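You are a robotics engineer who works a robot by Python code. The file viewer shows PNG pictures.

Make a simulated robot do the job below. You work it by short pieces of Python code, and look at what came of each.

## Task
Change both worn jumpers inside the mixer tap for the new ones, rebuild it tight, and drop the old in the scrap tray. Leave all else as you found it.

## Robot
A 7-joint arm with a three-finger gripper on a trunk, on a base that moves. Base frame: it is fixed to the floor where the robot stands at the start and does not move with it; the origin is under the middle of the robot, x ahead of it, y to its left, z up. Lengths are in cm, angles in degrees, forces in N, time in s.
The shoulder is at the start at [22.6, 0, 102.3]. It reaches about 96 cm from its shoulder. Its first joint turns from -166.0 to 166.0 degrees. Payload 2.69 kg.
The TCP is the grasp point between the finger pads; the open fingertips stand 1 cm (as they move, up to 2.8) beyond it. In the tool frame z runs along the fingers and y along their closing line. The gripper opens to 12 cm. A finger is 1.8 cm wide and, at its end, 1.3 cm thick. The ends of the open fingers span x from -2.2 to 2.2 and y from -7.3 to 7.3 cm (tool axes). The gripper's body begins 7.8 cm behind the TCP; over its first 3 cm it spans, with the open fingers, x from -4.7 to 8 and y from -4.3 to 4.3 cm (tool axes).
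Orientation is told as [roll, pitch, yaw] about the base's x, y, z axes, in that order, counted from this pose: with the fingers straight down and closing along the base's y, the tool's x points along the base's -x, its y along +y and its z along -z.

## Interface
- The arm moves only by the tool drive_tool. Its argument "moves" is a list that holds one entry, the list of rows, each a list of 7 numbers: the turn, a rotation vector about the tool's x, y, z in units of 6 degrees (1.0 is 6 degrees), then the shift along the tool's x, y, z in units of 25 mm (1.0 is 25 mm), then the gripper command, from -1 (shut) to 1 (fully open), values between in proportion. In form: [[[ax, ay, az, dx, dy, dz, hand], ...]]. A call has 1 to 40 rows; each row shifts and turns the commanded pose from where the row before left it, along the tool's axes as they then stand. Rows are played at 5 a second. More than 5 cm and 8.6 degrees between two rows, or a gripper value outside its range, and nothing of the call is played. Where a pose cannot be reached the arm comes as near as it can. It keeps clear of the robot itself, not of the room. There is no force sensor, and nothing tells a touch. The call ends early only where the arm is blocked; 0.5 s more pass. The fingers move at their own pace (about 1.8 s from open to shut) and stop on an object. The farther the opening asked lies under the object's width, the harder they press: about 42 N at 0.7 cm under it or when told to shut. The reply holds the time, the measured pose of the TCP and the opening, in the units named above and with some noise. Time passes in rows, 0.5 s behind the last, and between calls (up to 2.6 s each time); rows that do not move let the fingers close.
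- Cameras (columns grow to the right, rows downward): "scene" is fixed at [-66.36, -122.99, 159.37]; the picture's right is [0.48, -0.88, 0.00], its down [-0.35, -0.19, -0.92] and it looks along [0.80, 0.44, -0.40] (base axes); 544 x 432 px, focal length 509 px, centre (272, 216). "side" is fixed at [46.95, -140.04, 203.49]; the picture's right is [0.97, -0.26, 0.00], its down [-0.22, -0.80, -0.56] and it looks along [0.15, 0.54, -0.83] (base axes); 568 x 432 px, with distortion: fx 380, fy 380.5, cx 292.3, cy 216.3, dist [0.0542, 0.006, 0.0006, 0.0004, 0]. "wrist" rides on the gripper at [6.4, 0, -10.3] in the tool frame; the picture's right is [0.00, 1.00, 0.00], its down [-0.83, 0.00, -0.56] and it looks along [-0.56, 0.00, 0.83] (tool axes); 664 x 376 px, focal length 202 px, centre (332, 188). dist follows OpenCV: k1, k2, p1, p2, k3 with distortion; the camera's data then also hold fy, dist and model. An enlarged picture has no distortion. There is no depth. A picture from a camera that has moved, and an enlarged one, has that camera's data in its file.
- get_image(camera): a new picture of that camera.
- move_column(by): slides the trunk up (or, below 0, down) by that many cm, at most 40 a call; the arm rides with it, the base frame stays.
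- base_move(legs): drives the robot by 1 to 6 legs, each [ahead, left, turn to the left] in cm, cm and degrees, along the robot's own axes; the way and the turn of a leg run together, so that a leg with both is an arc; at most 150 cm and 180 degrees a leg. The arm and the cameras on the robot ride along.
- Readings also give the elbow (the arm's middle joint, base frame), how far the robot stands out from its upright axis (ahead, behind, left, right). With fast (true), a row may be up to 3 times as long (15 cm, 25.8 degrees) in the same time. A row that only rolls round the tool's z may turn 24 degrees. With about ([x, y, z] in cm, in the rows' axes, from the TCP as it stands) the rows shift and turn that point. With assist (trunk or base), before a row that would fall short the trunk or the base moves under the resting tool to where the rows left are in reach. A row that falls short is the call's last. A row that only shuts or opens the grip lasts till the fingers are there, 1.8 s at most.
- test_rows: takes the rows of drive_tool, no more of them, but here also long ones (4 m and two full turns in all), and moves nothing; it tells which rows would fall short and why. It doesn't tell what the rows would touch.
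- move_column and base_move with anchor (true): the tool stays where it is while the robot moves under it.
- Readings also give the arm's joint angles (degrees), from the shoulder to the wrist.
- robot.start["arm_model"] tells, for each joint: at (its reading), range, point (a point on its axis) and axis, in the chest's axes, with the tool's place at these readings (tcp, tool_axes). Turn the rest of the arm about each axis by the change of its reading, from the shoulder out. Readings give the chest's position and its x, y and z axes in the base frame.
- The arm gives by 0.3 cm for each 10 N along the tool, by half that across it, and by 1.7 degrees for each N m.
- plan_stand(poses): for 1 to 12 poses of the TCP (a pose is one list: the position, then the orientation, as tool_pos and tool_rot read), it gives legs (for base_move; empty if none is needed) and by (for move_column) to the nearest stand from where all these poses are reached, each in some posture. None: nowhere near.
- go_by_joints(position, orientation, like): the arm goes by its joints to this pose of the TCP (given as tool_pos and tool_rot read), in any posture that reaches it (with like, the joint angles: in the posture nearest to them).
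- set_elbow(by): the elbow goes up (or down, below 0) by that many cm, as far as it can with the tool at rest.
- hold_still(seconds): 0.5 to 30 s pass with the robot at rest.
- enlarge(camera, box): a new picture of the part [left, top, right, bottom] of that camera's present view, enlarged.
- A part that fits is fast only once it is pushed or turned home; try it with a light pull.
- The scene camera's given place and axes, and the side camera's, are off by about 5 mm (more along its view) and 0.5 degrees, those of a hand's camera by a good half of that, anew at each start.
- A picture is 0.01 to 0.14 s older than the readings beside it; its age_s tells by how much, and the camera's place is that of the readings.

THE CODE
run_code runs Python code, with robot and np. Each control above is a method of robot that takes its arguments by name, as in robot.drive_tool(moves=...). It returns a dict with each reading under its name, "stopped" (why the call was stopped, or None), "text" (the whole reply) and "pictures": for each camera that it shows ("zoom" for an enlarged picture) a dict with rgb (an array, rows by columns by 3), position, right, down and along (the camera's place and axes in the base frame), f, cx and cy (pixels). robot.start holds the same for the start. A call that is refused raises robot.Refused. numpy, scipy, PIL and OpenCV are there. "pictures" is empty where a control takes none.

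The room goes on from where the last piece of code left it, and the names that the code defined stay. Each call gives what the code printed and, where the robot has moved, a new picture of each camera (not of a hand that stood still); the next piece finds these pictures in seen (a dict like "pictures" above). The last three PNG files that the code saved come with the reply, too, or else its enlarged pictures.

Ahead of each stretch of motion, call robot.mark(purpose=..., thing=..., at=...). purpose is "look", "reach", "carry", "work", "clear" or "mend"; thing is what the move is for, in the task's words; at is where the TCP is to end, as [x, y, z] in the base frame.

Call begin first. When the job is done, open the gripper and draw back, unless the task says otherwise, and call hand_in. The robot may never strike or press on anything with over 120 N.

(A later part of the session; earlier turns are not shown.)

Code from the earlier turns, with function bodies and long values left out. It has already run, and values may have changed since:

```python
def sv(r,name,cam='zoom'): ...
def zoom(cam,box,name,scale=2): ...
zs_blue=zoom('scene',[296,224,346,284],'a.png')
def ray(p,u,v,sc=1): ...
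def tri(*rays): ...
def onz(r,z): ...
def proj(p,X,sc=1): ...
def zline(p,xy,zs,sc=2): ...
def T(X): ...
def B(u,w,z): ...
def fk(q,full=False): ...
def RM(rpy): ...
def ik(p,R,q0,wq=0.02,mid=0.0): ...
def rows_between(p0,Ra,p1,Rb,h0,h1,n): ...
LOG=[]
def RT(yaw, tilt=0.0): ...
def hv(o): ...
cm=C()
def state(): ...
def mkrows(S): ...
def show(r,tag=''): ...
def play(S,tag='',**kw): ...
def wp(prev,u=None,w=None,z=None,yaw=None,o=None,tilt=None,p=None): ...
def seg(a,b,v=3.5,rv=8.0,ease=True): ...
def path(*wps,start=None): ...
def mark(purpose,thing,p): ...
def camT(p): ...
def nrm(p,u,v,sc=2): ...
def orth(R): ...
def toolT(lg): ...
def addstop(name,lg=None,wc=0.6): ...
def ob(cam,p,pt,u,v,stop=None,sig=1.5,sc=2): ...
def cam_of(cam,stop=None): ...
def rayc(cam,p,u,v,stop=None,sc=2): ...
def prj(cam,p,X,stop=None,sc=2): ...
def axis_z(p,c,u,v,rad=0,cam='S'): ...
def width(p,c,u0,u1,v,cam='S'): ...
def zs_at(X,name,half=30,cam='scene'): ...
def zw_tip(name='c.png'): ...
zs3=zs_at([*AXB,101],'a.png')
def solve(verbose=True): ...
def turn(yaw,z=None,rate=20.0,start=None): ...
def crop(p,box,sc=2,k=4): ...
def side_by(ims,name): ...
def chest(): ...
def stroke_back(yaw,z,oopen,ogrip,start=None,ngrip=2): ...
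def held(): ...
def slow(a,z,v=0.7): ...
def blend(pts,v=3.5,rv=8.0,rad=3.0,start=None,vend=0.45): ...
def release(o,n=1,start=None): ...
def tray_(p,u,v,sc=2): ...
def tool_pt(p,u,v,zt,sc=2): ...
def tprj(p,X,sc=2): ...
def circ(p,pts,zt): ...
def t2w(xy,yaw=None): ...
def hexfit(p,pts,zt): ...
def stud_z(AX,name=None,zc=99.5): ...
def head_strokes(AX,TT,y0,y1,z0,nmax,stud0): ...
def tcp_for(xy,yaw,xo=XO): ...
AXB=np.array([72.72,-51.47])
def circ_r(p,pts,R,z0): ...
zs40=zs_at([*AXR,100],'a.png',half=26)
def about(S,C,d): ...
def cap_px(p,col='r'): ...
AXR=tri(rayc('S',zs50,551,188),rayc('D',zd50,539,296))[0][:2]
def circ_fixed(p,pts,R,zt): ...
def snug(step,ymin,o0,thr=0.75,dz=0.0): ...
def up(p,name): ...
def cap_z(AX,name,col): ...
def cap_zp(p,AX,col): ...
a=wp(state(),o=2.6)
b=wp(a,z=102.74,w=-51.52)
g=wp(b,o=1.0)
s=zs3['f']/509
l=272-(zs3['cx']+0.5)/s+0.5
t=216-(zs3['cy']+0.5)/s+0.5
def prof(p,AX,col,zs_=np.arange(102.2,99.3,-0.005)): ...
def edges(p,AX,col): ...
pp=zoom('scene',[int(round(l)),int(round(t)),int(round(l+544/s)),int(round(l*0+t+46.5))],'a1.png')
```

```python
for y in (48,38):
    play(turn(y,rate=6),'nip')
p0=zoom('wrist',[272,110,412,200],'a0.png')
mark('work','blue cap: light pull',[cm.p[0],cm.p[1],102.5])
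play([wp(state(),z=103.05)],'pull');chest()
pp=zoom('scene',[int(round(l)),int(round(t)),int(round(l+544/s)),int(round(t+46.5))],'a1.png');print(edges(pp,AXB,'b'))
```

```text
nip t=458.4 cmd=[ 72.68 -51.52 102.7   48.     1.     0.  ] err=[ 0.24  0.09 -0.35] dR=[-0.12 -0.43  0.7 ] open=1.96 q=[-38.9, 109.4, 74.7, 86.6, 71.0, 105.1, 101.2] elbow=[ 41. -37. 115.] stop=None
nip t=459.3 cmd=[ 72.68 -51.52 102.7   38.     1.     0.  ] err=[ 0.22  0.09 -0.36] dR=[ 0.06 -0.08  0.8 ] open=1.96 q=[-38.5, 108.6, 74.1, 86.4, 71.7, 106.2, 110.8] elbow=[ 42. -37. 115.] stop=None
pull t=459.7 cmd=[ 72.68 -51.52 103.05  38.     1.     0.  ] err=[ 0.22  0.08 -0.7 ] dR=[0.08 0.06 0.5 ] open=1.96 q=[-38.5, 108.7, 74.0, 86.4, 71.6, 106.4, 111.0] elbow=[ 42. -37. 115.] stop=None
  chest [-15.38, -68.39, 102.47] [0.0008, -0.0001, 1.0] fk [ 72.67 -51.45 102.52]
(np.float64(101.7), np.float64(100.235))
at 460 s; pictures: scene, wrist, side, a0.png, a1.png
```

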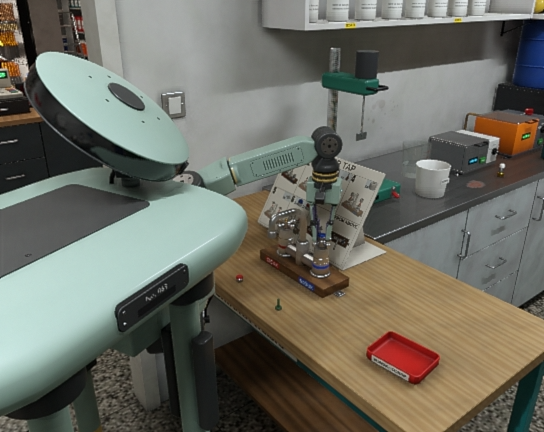

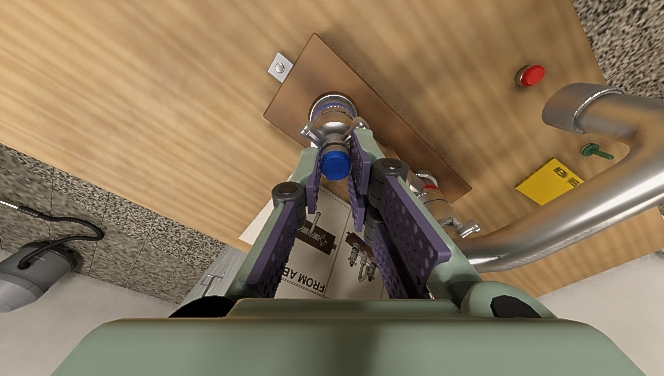

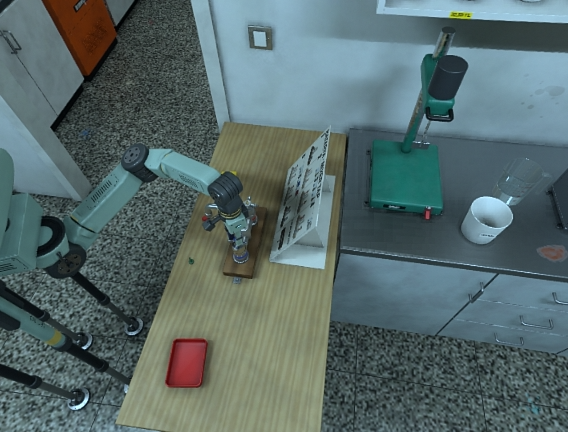

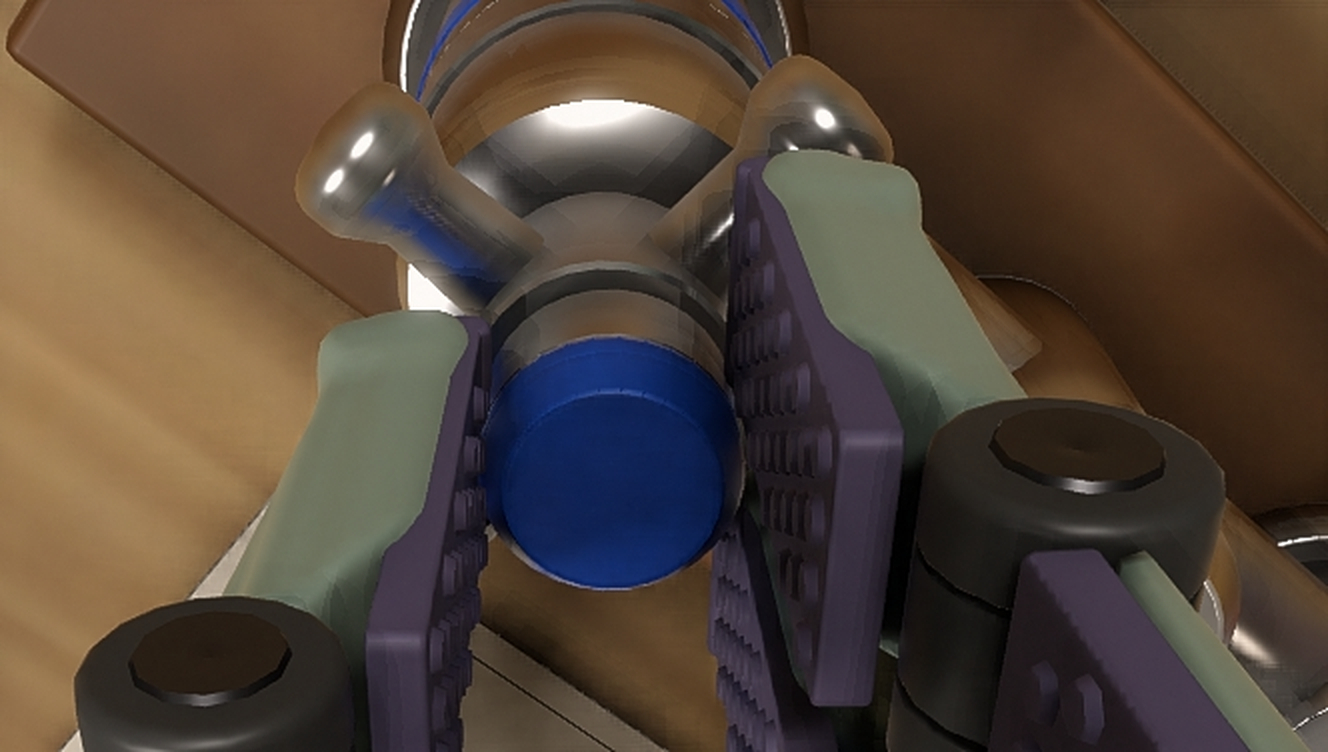

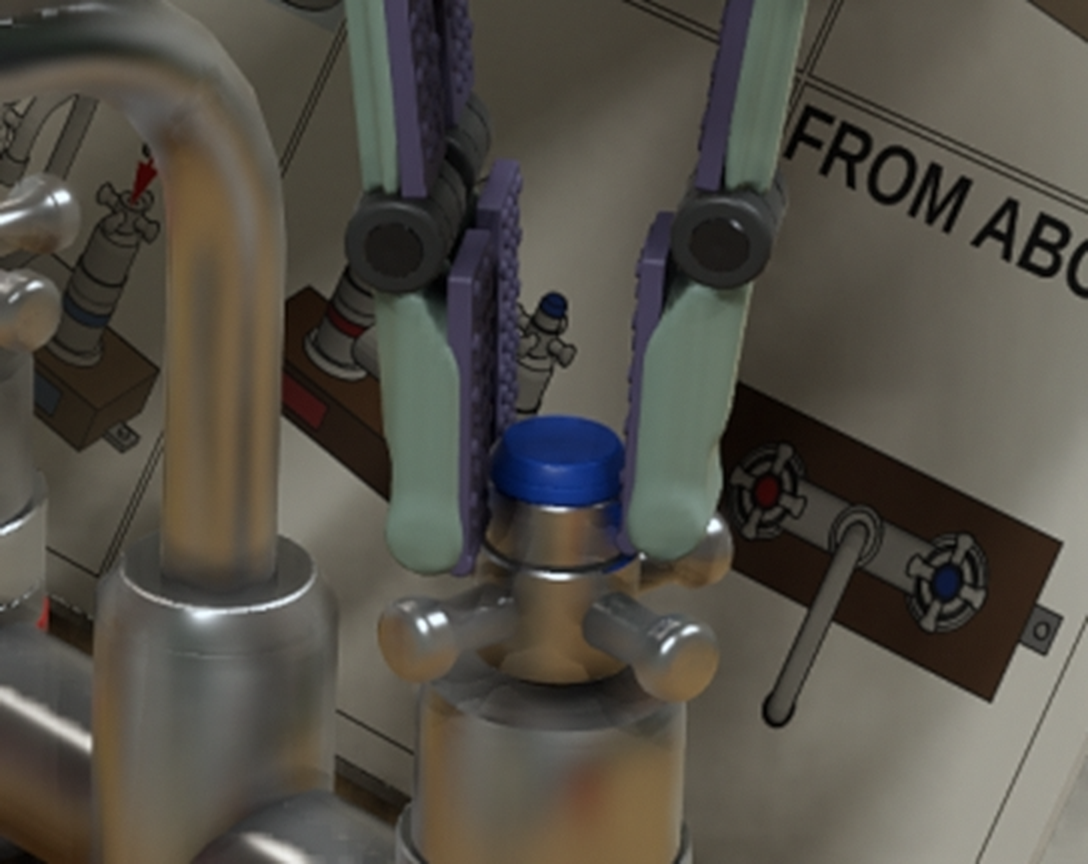

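```python
a=wp(state(),z=102.7)
mark('clear','blue cap',[cm.p[0],cm.p[1],105])
play([a]+release(3.2,2,start=a),'open')
mark('reach','red cap',[55.55,-37.0,89.05])
S=blend([dict(z=105.2,yaw=48),dict(u=60,w=-53.2,z=105,yaw=108),dict(u=53.9,w=-46,z=104,yaw=160),dict(u=55.55,w=-37.0,z=101.5,yaw=206),dict(z=95,yaw=215),dict(z=89.08)],v=3.5,rv=8.3,rad=2.5)
print(np.array(S).round(1)[:,:5])
print(robot.test_rows(moves=[mkrows(S)])['text'][:300])
play(S,'cap_pre')
p1=zoom('wrist',[272,110,412,200],'a1.png')
p2=zs_at([*AXB,98.5],'a2.png',half=30)
```

```text
open t=460.6 cmd=[ 72.68 -51.52 102.7   38.     3.2    0.  ] err=[ 0.14  0.02 -0.1 ] dR=[0.08 0.06 0.4 ] open=3.17 q=[-38.4, 108.7, 74.1, 86.2, 71.7, 106.4, 111.1] elbow=[ 42. -37. 115.] stop=None
[[ 72.7 -51.5 103.6  41.7   3.2]
 [ 72.1 -51.6 104.9  49.9   3.2]
 [ 70.6 -51.8 105.2  58.    3.2]
 [ 68.8 -52.  105.1  66.2   3.2]
 [ 67.1 -52.3 105.1  74.4   3.2]
 [ 65.4 -52.5 105.1  82.6   3.2]
 [ 63.6 -52.7 105.1  90.7   3.2]
 [ 61.9 -52.9 105.   98.9   3.2]
 [ 60.5 -52.7 105.  107.1   3.2]
 [ 59.2 -52.1 104.8 115.3   3.2]
 [ 58.2 -51.1 104.7 123.5   3.2]
 [ 57.2 -49.9 104.5 131.6   3.2]
 [ 56.3 -48.8 104.4 139.8   3.2]
 [ 55.3 -47.7 104.2 148.    3.2]
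 [ 54.6 -46.4 104.  156.2   3.2]
 [ 54.3 -45.1 103.7 164.3   3.2]
 [ 54.3 -43.6 103.3 172.5   3.2]
 [ 54.6 -42.  102.9 180.7   3.2]
 [ 54.9 -40.4 102.4 188.9   3.2]
 [ 55.2 -38.8 101.9 197.    3.2]
 [ 55.5 -37.4 100.7 205.2   3.2]
 [ 55.6 -37.   97.5 211.5   3.2]
 [ 55.6 -37.   94.1 214.6   3.2]
 [ 55.6 -37.   90.6 215.    3.2]
 [ 55.6 -37.   89.1 215.    3.2]]
every row is in reach
cap_pre t=466.0 cmd=[ 55.55 -37.    89.08 215.     3.2    0.  ] err=[-0.03 -0.3  -0.21] dR=[ 0.06 -0.08  0.4 ] open=3.17 q=[-76.7, 104.6, 83.7, 115.5, 74.2, 89.2, -52.3] elbow=[ 20. -30. 112.] stop=None
at 466 s; pictures: scene, wrist, side, a1.png, a2.png
```

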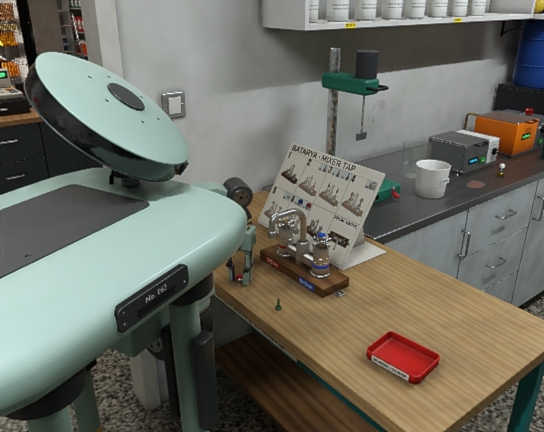

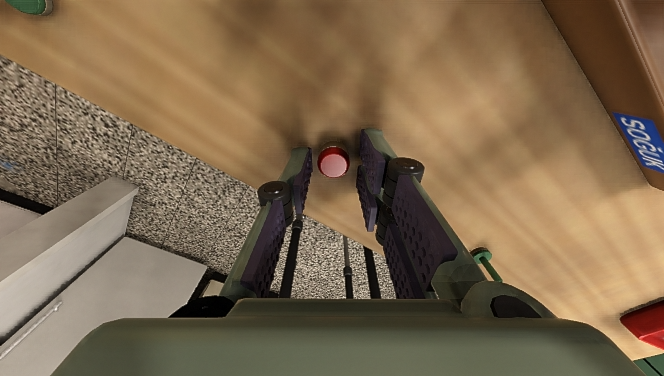

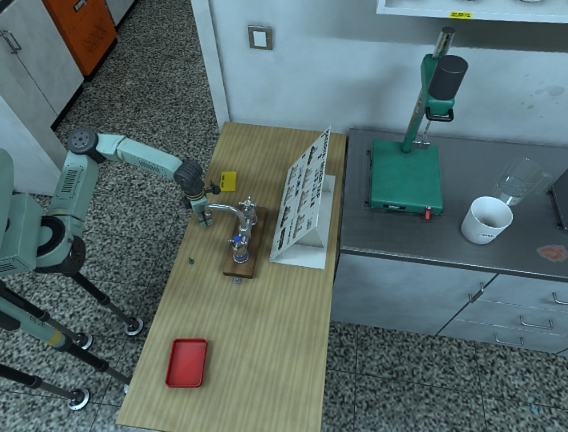

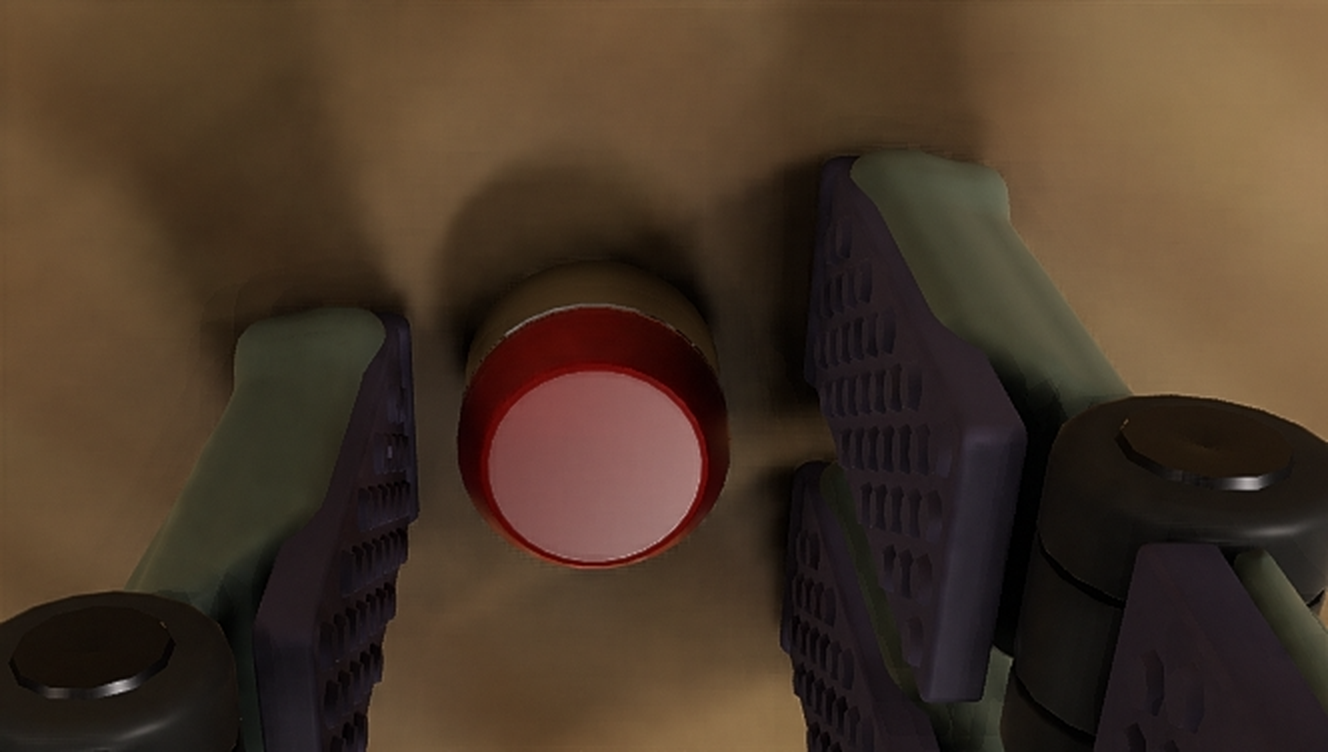

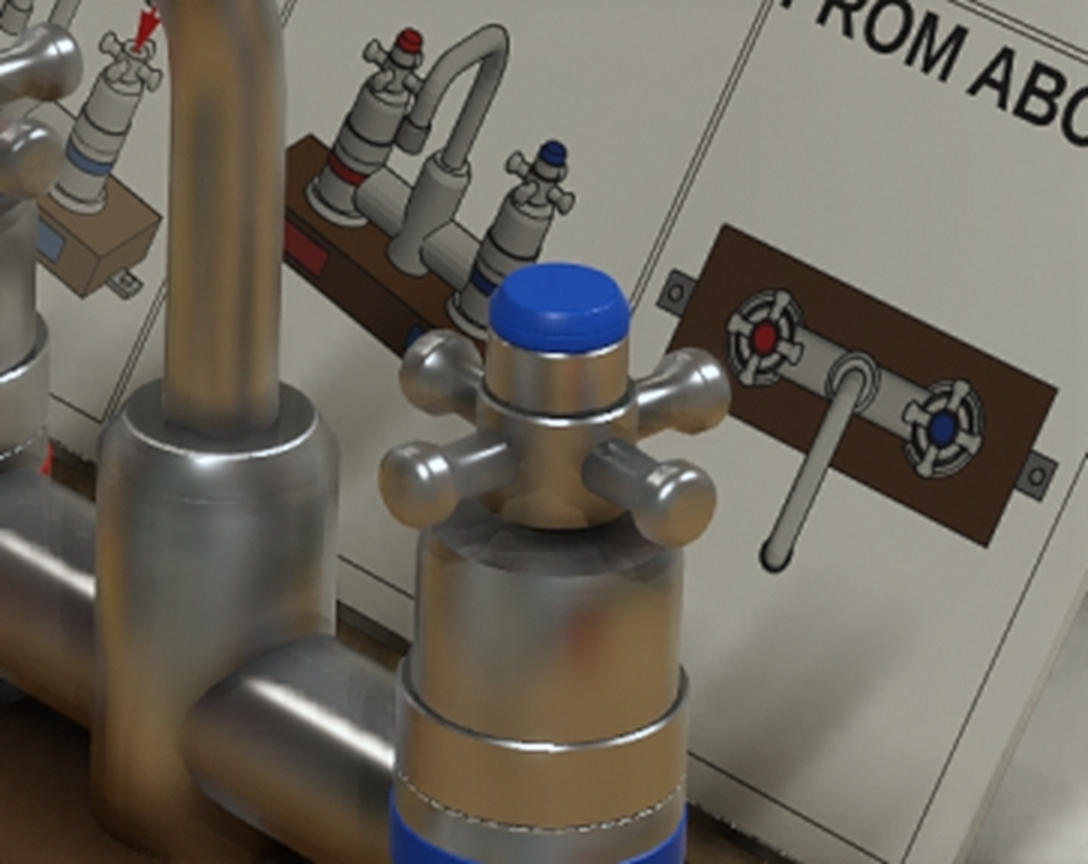

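```python
c,z=circ_r(p1,[(595,364),(481,465),(595,566),(709,465)],0.854,1.0);print(c,z,circ(p1,[(595,364),(481,465),(595,566),(709,465)],1.0))
c=circ(p1,[(595,364),(481,465),(595,566),(709,465)],1.0)[0]
d=t2w([c[0]+0.05,c[1]-0.02]);a=wp(state(),u=cm.p[0]+d[0],w=cm.p[1]+d[1],z=89.22)
play([a,wp(a,o=1.0),wp(a,o=1.0)],'grip')
p0=zoom('wrist',[272,110,412,200],'a0.png')
assert 1.88<LOG[-1]['o']<2.08
mark('carry','red cap',[72.7,-36.55,102.8])
S=blend([dict(z=96,yaw=220),dict(u=64,w=-35.8,z=104.8,yaw=245),dict(u=72.68,w=-36.58,z=104.8,yaw=268),dict(z=103.7,yaw=269)],v=3.2,rv=8.3,rad=2.5)
print(np.array(S).round(1)[:,:4])
play(S,'cap_over')
p1=zoom('wrist',[272,110,412,200],'a1.png')
p4=zoom('wrist',[262,85,412,170],'a3.png')
p3=zs_at([*AXR,100.8],'a2.png',half=14,cam='side')
```

```text
[ 0.24 -0.12] 0.995198595164668 (array([ 0.24, -0.12]), np.float64(0.8543615987538963))
grip t=467.3 cmd=[ 55.71 -36.72  89.22 215.     1.     0.  ] err=[-0.05 -0.38 -0.33] dR=[ 0.06 -0.08  0.4 ] open=1.98 q=[-76.6, 104.6, 83.7, 114.9, 74.2, 89.4, -51.8] elbow=[ 20. -30. 112.] stop=None
[[ 55.7 -36.7  90.6 216. ]
 [ 55.7 -36.7  93.8 218.4]
 [ 56.6 -36.6  96.8 222.6]
 [ 58.7 -36.4  99.2 228.9]
 [ 60.8 -36.2 101.4 235.5]
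 [ 63.1 -35.9 103.7 242.1]
 [ 65.9 -36.  104.8 250.1]
 [ 69.  -36.2 104.8 258.3]
 [ 72.1 -36.5 104.7 266.4]
 [ 72.7 -36.6 103.7 269. ]]
cap_over t=469.7 cmd=[ 72.68 -36.58 103.7  269.     1.     0.  ] err=[ 0.14  0.08 -0.41] dR=[-0.31 -0.5   0.4 ] open=1.98 q=[-45.5, 116.7, 87.5, 70.6, 65.3, 100.5, -94.7] elbow=[ 38. -37. 119.] stop=None
at 470 s; pictures: scene, wrist, side, a1.png, a3.png, a2.png
```

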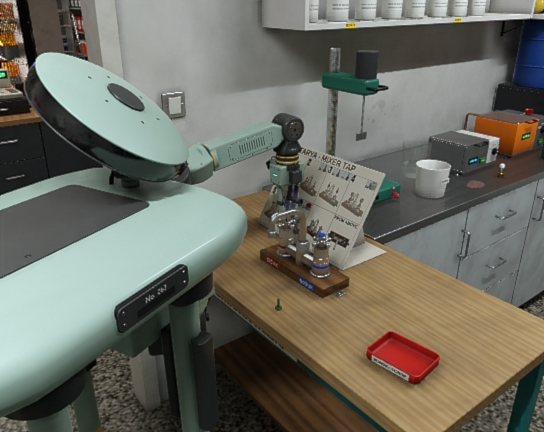

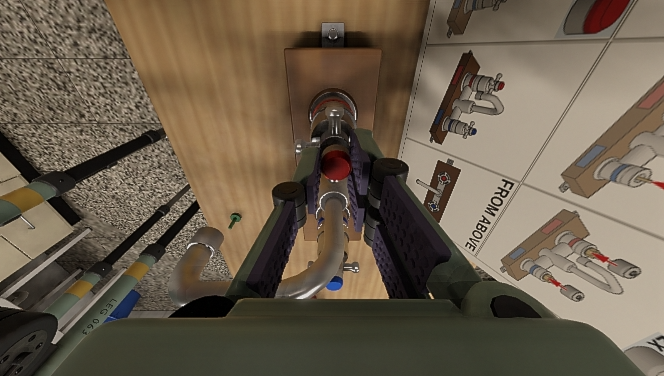

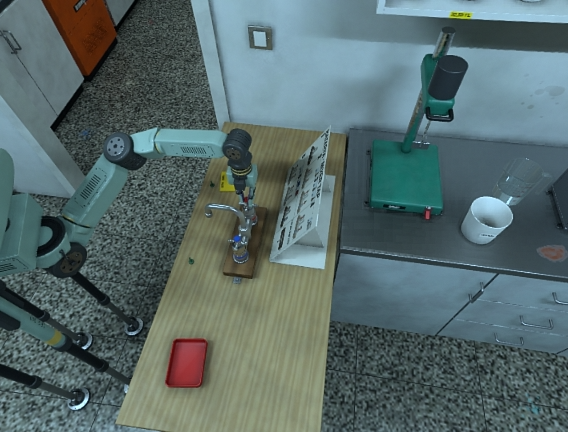

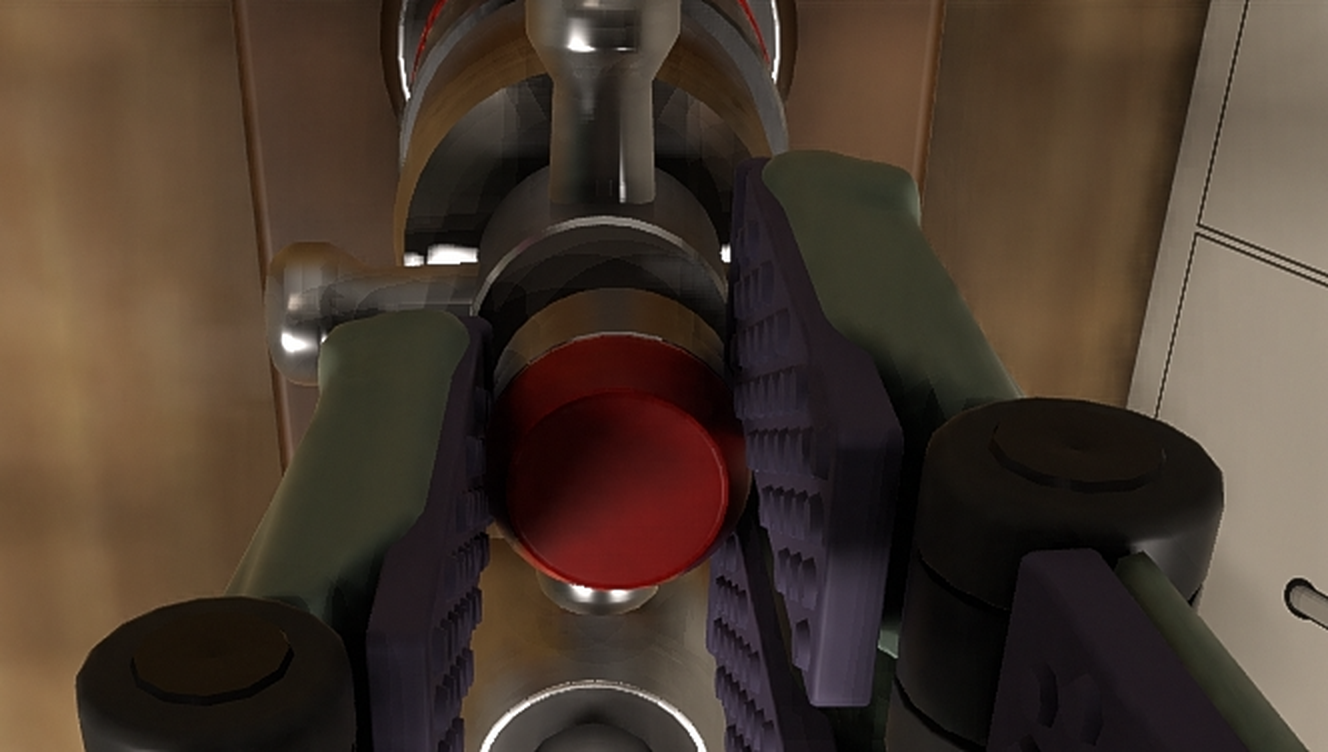

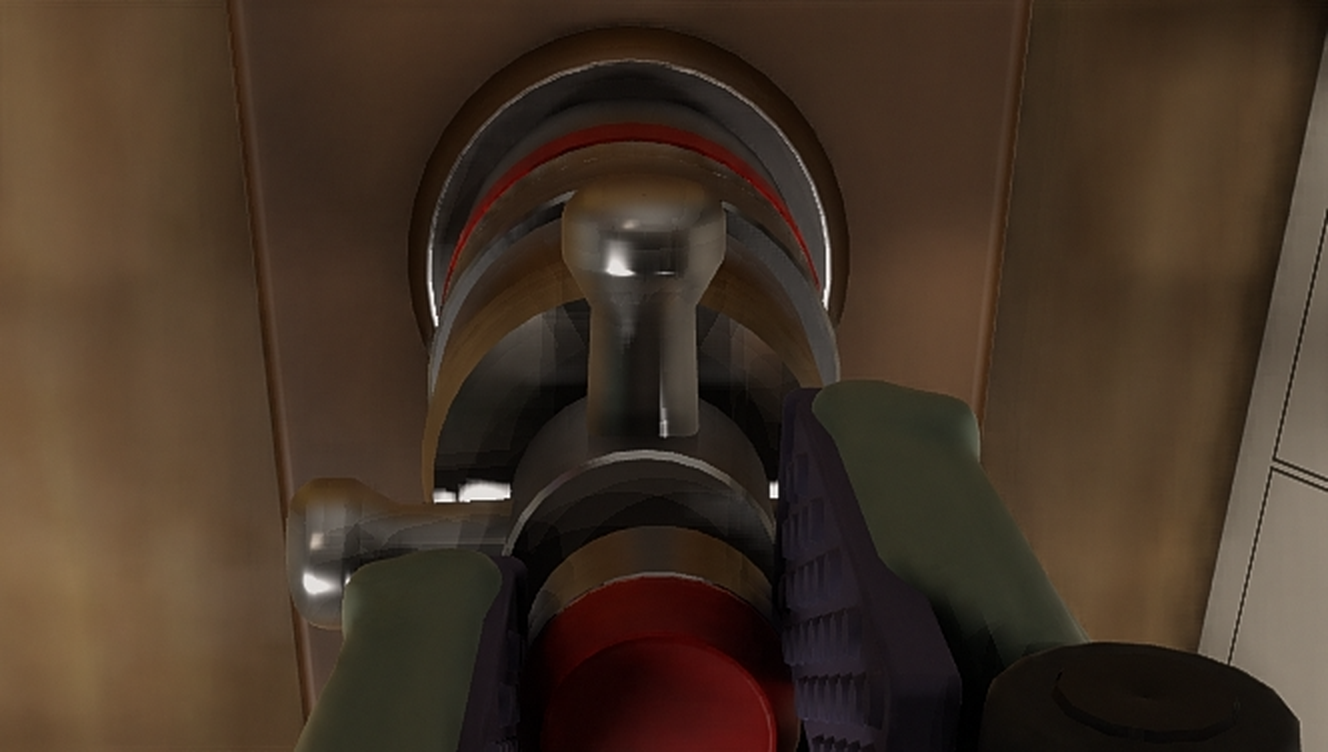

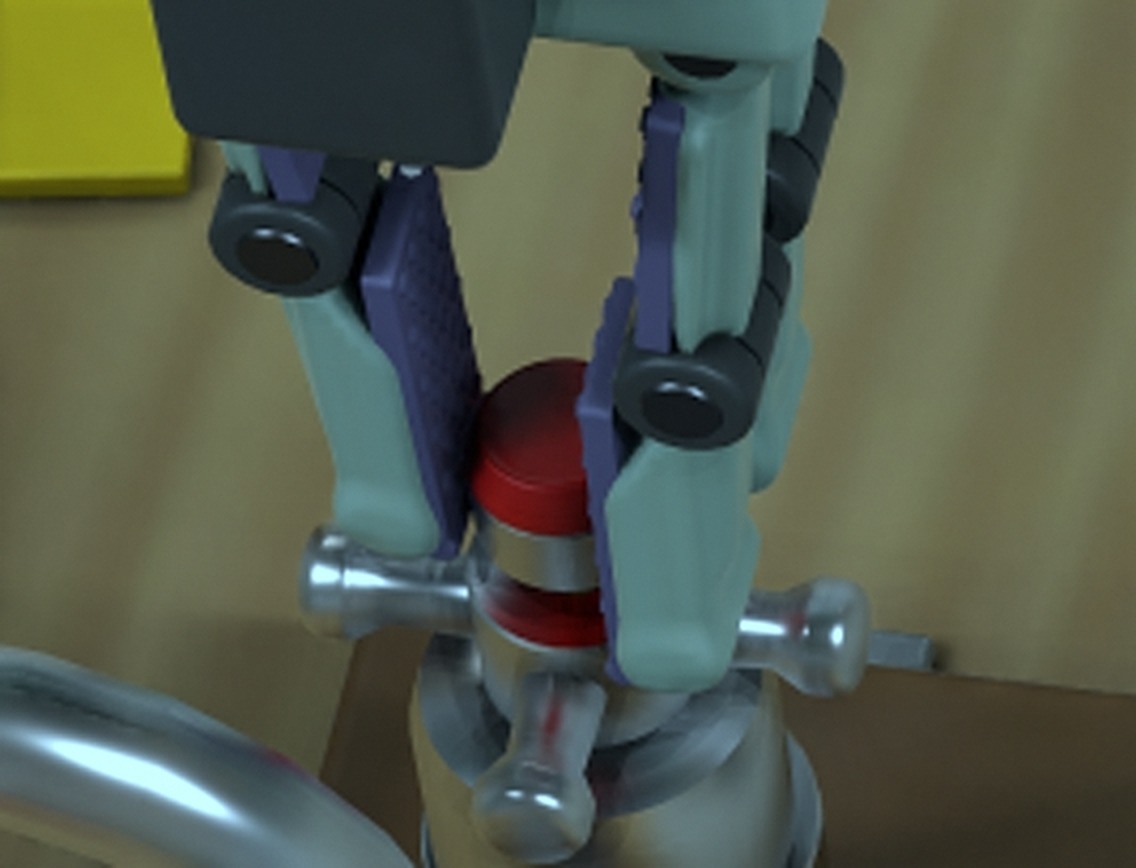

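```python
cc=circ(p1,[(617,391),(505,490),(617,589),(729,490)],1.05);print('cap',cc)
hp=[(603,215),(472,305),(724,290),(520,243),(685,242)]
print('hub',circ_fixed(p1,hp,1.19,3.59),circ(p1,hp,3.59))
bp=[(575,191),(723,203),(430,370),(838,365),(490,240),(790,262)]
print('body',circ_fixed(p4,bp,2.18,8.47),circ(p4,bp,8.47))
p2=zs_at([*AXR,100.5],'a2.png',half=14)
```

```text
cap (array([0.  , 0.05]), np.float64(0.8538354673112678))
hub (array([ 0.11, -0.04]), np.float64(0.01)) (array([ 0.11, -0.04]), np.float64(1.1909374055793238))
body (array([ 0.14, -0.09]), np.float64(0.037)) (array([ 0.15, -0.09]), np.float64(2.1671458488495183))
at 470 s; pictures: a2.png
```

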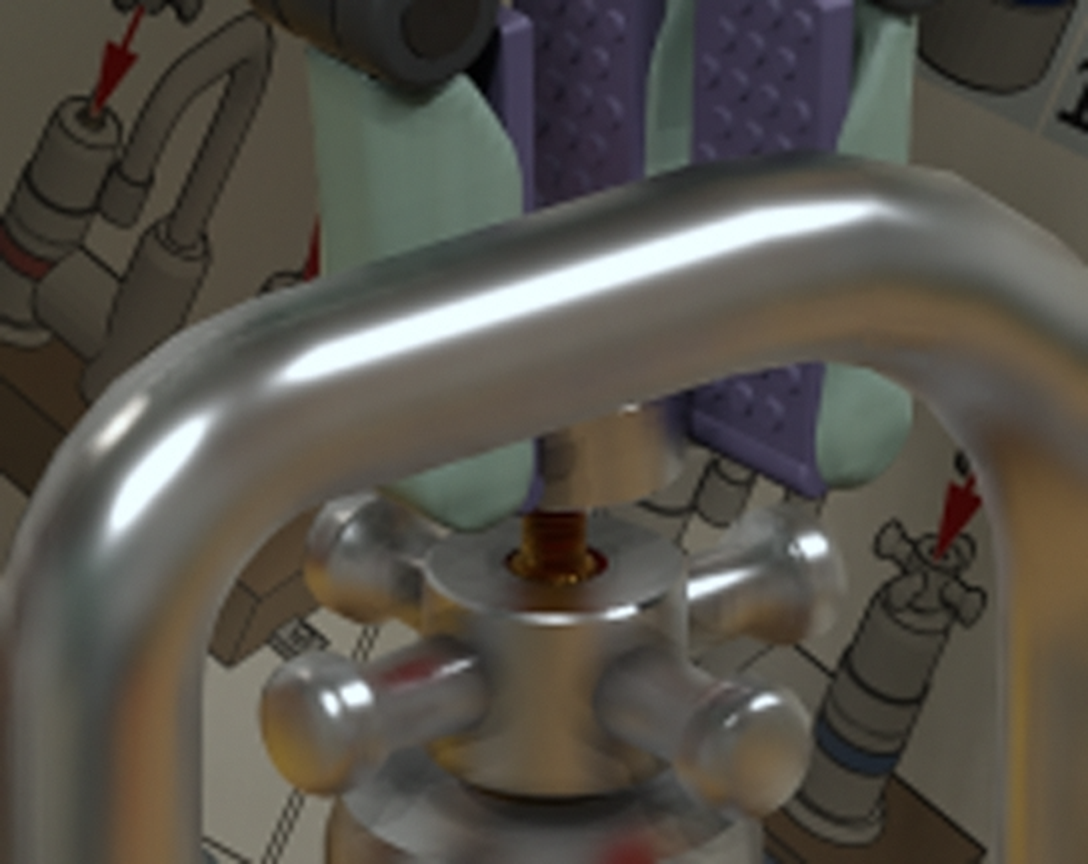

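```python
a=wp(state(),u=cm.p[0]-0.07,w=cm.p[1]+0.11,z=103.62)
play([a]+slow(a,102.9,v=0.25),'enter');chest()
p1=zoom('wrist',[272,110,412,200],'a1.png')
p2=zs_at([*AXR,100.5],'a2.png',half=14)
```

```text
enter t=470.8 cmd=[ 72.61 -36.47 102.9  269.     1.     0.  ] err=[ 0.13  0.06 -0.22] dR=[-0.  -0.1  0.3] open=1.98 q=[-45.7, 116.3, 87.7, 71.1, 65.6, 100.2, -94.6] elbow=[ 37. -36. 118.] stop=None
  chest [-15.42, -68.4, 102.23] [-0.0003, 0.0001, 1.0] fk [ 72.66 -36.45 102.62]
at 471 s; pictures: scene, wrist, side, a1.png, a2.png
```

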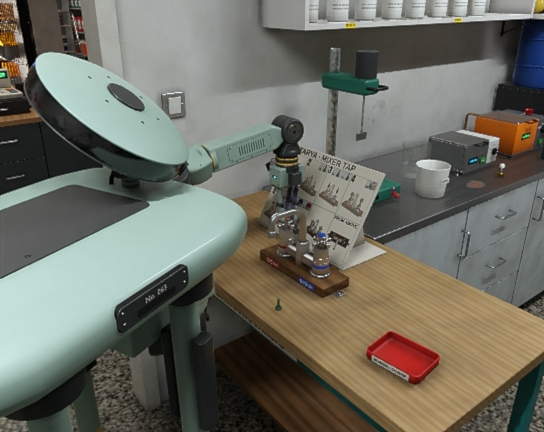

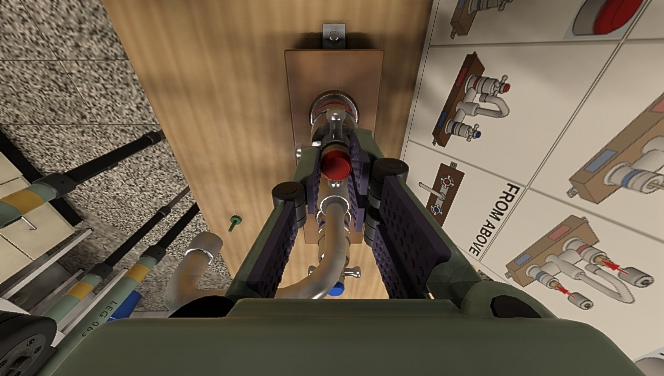

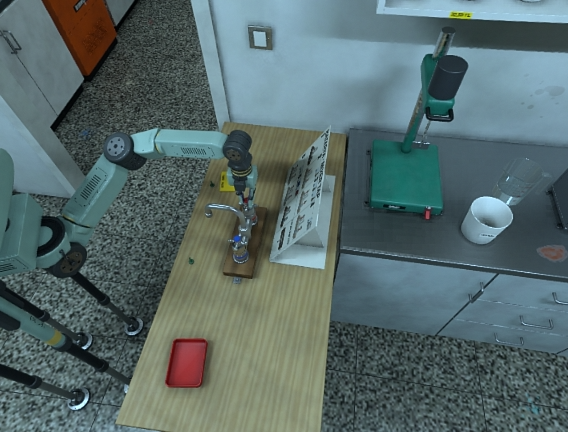

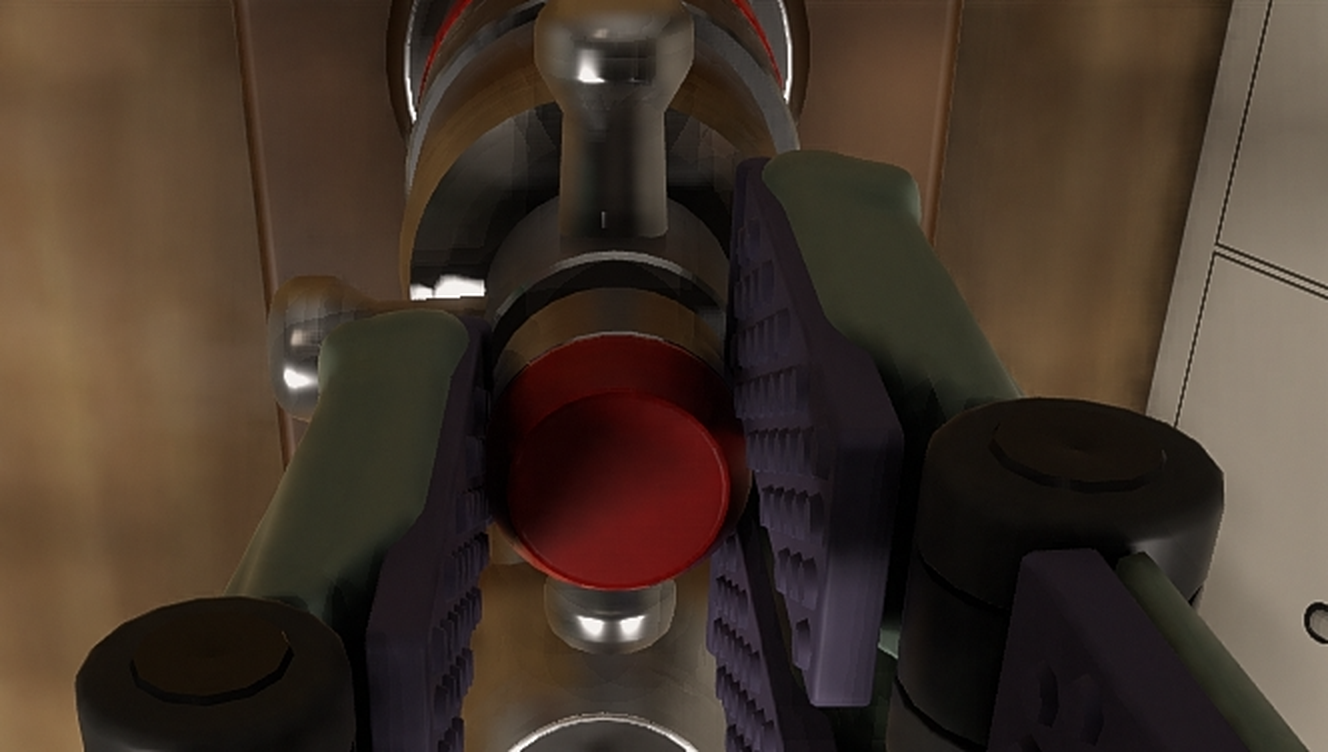

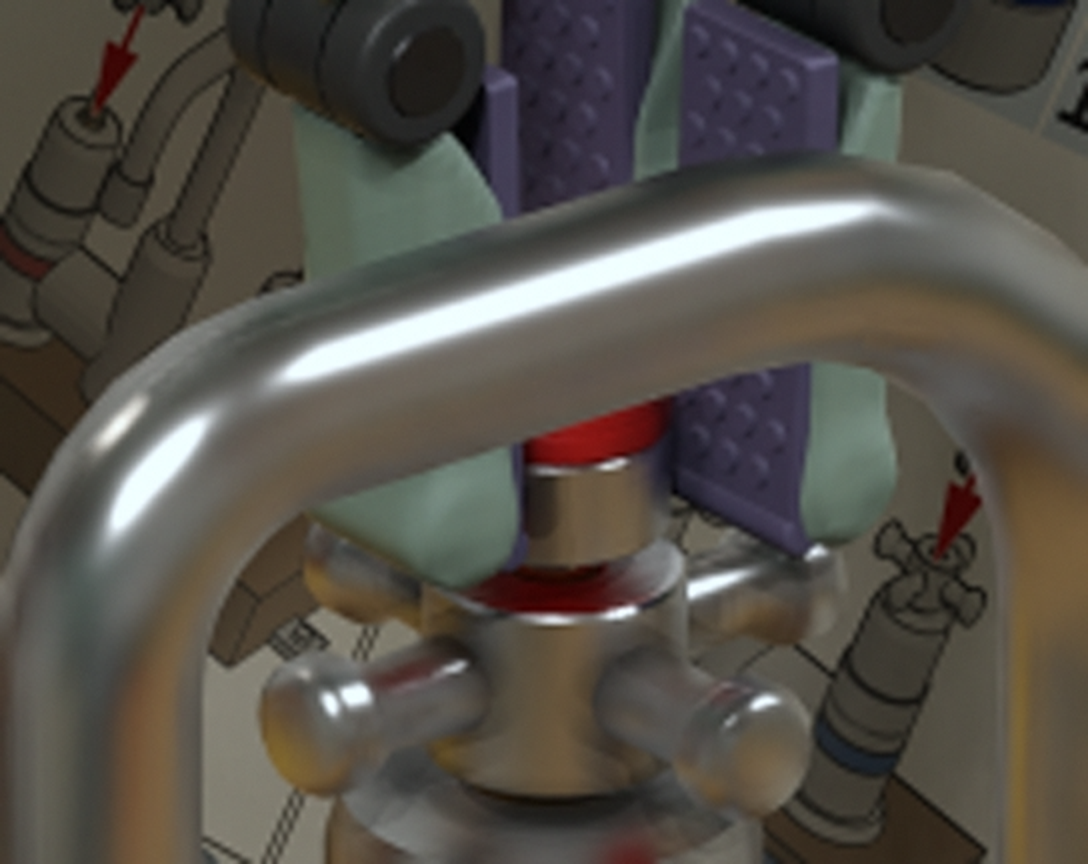

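```python
def red_edge(name='a2.png',half=26):
    p=zs_at([*AXR,100.5],name,half=half);z,v=prof(p,AXR,'r',np.arange(101.2,99.9,-0.005))
    m=v.max();i=np.where(v>0.5*m)[0];j=i[0]
    while j<len(v)-1 and v[j+1]>0.5*m: j+=1
    return round(float(z[j]),3)
z_,v_=prof(zs40,AXR,'r',np.arange(101.2,99.9,-0.005));print('tight ref',z_[np.where(v_>0.5*v_.max())[0][-1]],'now',red_edge('tmp.jpg'))
mark('work','red cap: screw on',[72.68,-36.5,102.45])
a=wp(state(),u=72.63,w=-36.48,z=102.82)
play([a]+turn(8,z=102.74,start=a),'screw');chest()
a=wp(state(),u=72.67,w=-36.52)
S=stroke_back(338,103.0,2.9,1.0,start=a);S+=turn(240,z=102.96,start=S[-1])
play(S,'stroke');chest()
print(red_edge())
p1=zoom('wrist',[272,110,412,200],'a1.png')
```

```text
tight ref 100.31500000000081 now 100.7
screw t=474.4 cmd=[ 72.63 -36.48 102.74   8.     1.     0.  ] err=[ 0.21  0.02 -0.11] dR=[-0.23 -0.54  0.4 ] open=1.98 q=[-44.5, 106.9, 75.2, 71.6, 77.7, 108.3, 163.0] elbow=[ 39. -35. 114.] stop=None
  chest [-15.41, -68.56, 102.63] [-0.0001, 0.0, 1.0] fk [ 72.85 -36.71 102.78]
stroke t=480.9 cmd=[ 72.67 -36.52 102.96 240.     1.     0.  ] err=[ 0.07  0.11 -0.35] dR=[ 0.09 -0.05  0.7 ] open=1.98 q=[-45.4, 112.9, 83.3, 71.1, 70.1, 103.2, -67.3] elbow=[ 38. -36. 117.] stop=None
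  chest [-15.38, -68.36, 102.53] [0.0, 0.0002, 1.0] fk [ 72.69 -36.31 102.75]
100.605
at 481 s; pictures: scene, wrist, side, a2.png, a1.png
```

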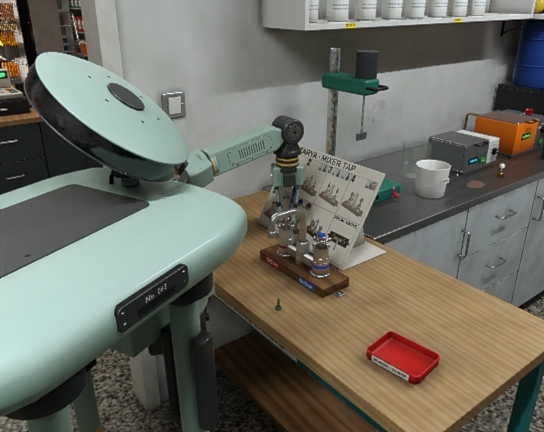

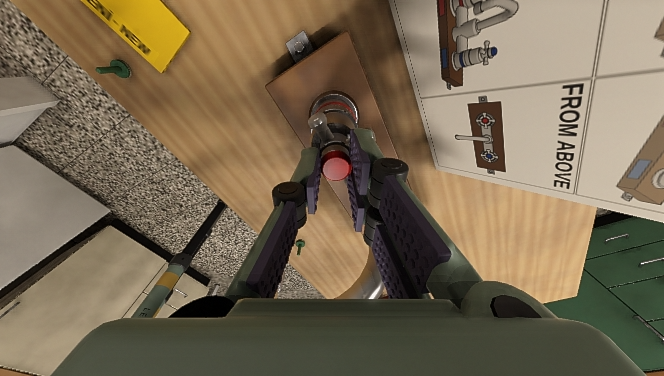

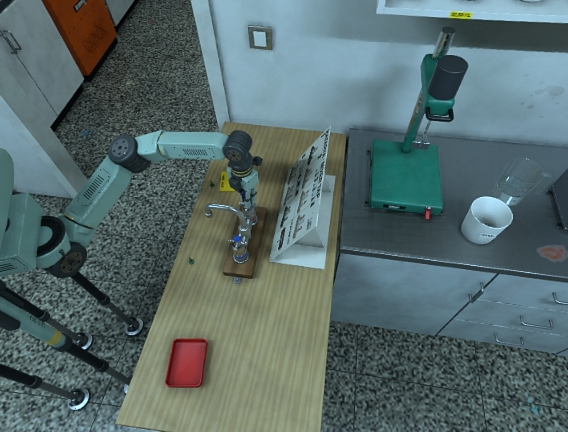

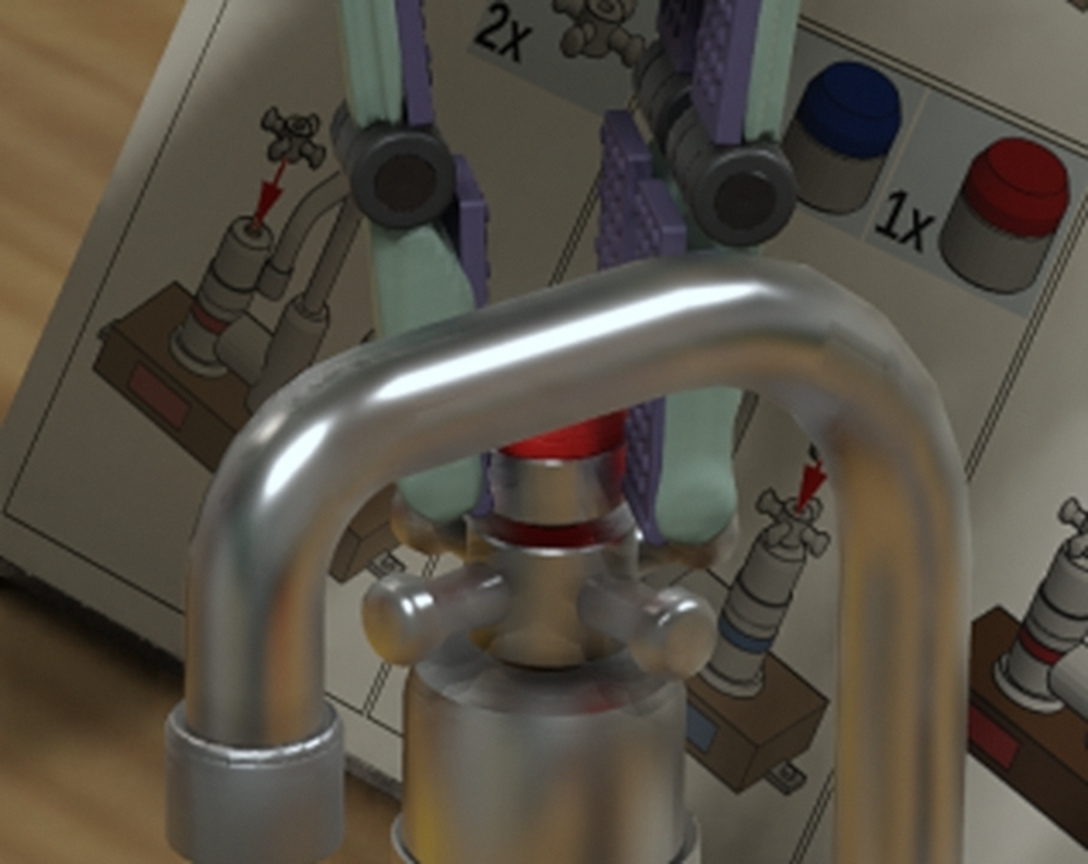

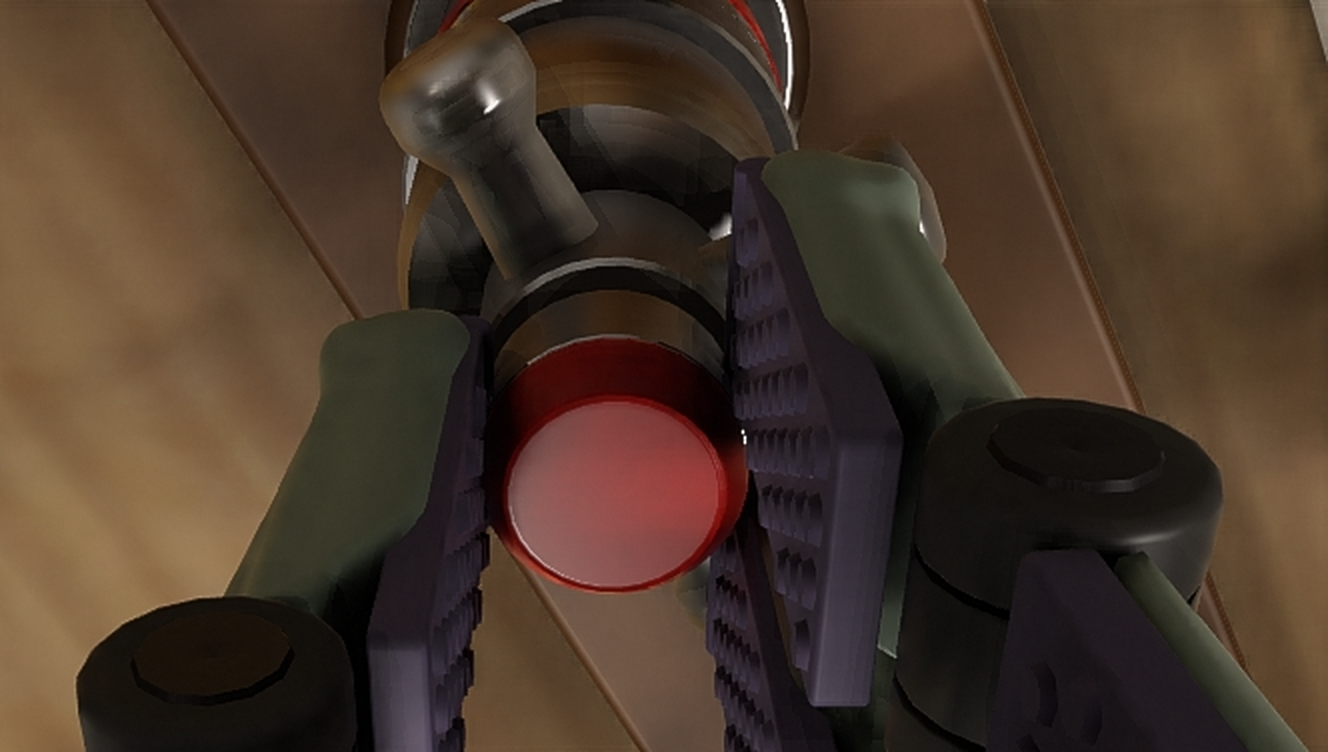

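```python
play(turn(8,z=102.86),'stroke');chest()
for zg in (102.93,102.85):
    S=stroke_back(338,zg,2.9,1.0);S+=turn(8,z=zg-0.11,start=S[-1])
    play(S,'stroke');chest()
S=stroke_back(338,102.80,2.9,1.0);S+=turn(240,z=102.76,start=S[-1])
play(S,'stroke');chest()
print(red_edge())
p1=zoom('wrist',[272,110,412,200],'a1.png')
```

```text
stroke t=483.9 cmd=[ 72.67 -36.52 102.86   8.     1.     0.  ] err=[ 0.24  0.09 -0.42] dR=[ 0.14 -0.28  0.4 ] open=1.98 q=[-44.1, 106.3, 74.4, 71.5, 79.0, 109.3, 162.9] elbow=[ 39. -35. 114.] stop=None
  chest [-15.36, -68.36, 102.55] [0.0001, 0.0001, 1.0] fk [ 72.8  -36.44 102.69]
stroke t=493.2 cmd=[ 72.67 -36.52 102.82   8.     1.     0.  ] err=[ 0.01  0.13 -0.24] dR=[-0.41  0.04  0.6 ] open=2.03 q=[-44.6, 107.1, 75.9, 71.4, 77.1, 108.2, 163.1] elbow=[ 39. -35. 114.] stop=None
  chest [-15.43, -68.39, 102.52] [-0.0001, 0.0002, 1.0] fk [ 72.62 -36.42 102.44]
stroke t=502.4 cmd=[ 72.67 -36.52 102.74   8.     1.     0.  ] err=[-0.03  0.08 -0.53] dR=[-0.4  -0.06  0.3 ] open=2.04 q=[-44.6, 107.0, 75.8, 71.6, 77.2, 108.3, 163.3] elbow=[ 39. -35. 114.] stop=None
  chest [-15.41, -68.46, 102.66] [0.0003, 0.0002, 1.0] fk [ 72.64 -36.55 102.51]
stroke t=509.5 cmd=[ 72.67 -36.52 102.76 240.     1.     0.  ] err=[ 0.25  0.15 -0.4 ] dR=[ 0.11 -0.41  0.6 ] open=2.0 q=[-45.8, 112.5, 83.2, 71.9, 70.5, 102.4, -67.5] elbow=[ 38. -35. 117.] stop=None
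  chest [-15.26, -68.47, 102.58] [0.0005, 0.0003, 1.0] fk [ 72.94 -36.33 102.36]
100.325
at 509 s; pictures: scene, wrist, side, a2.png, a1.png
```

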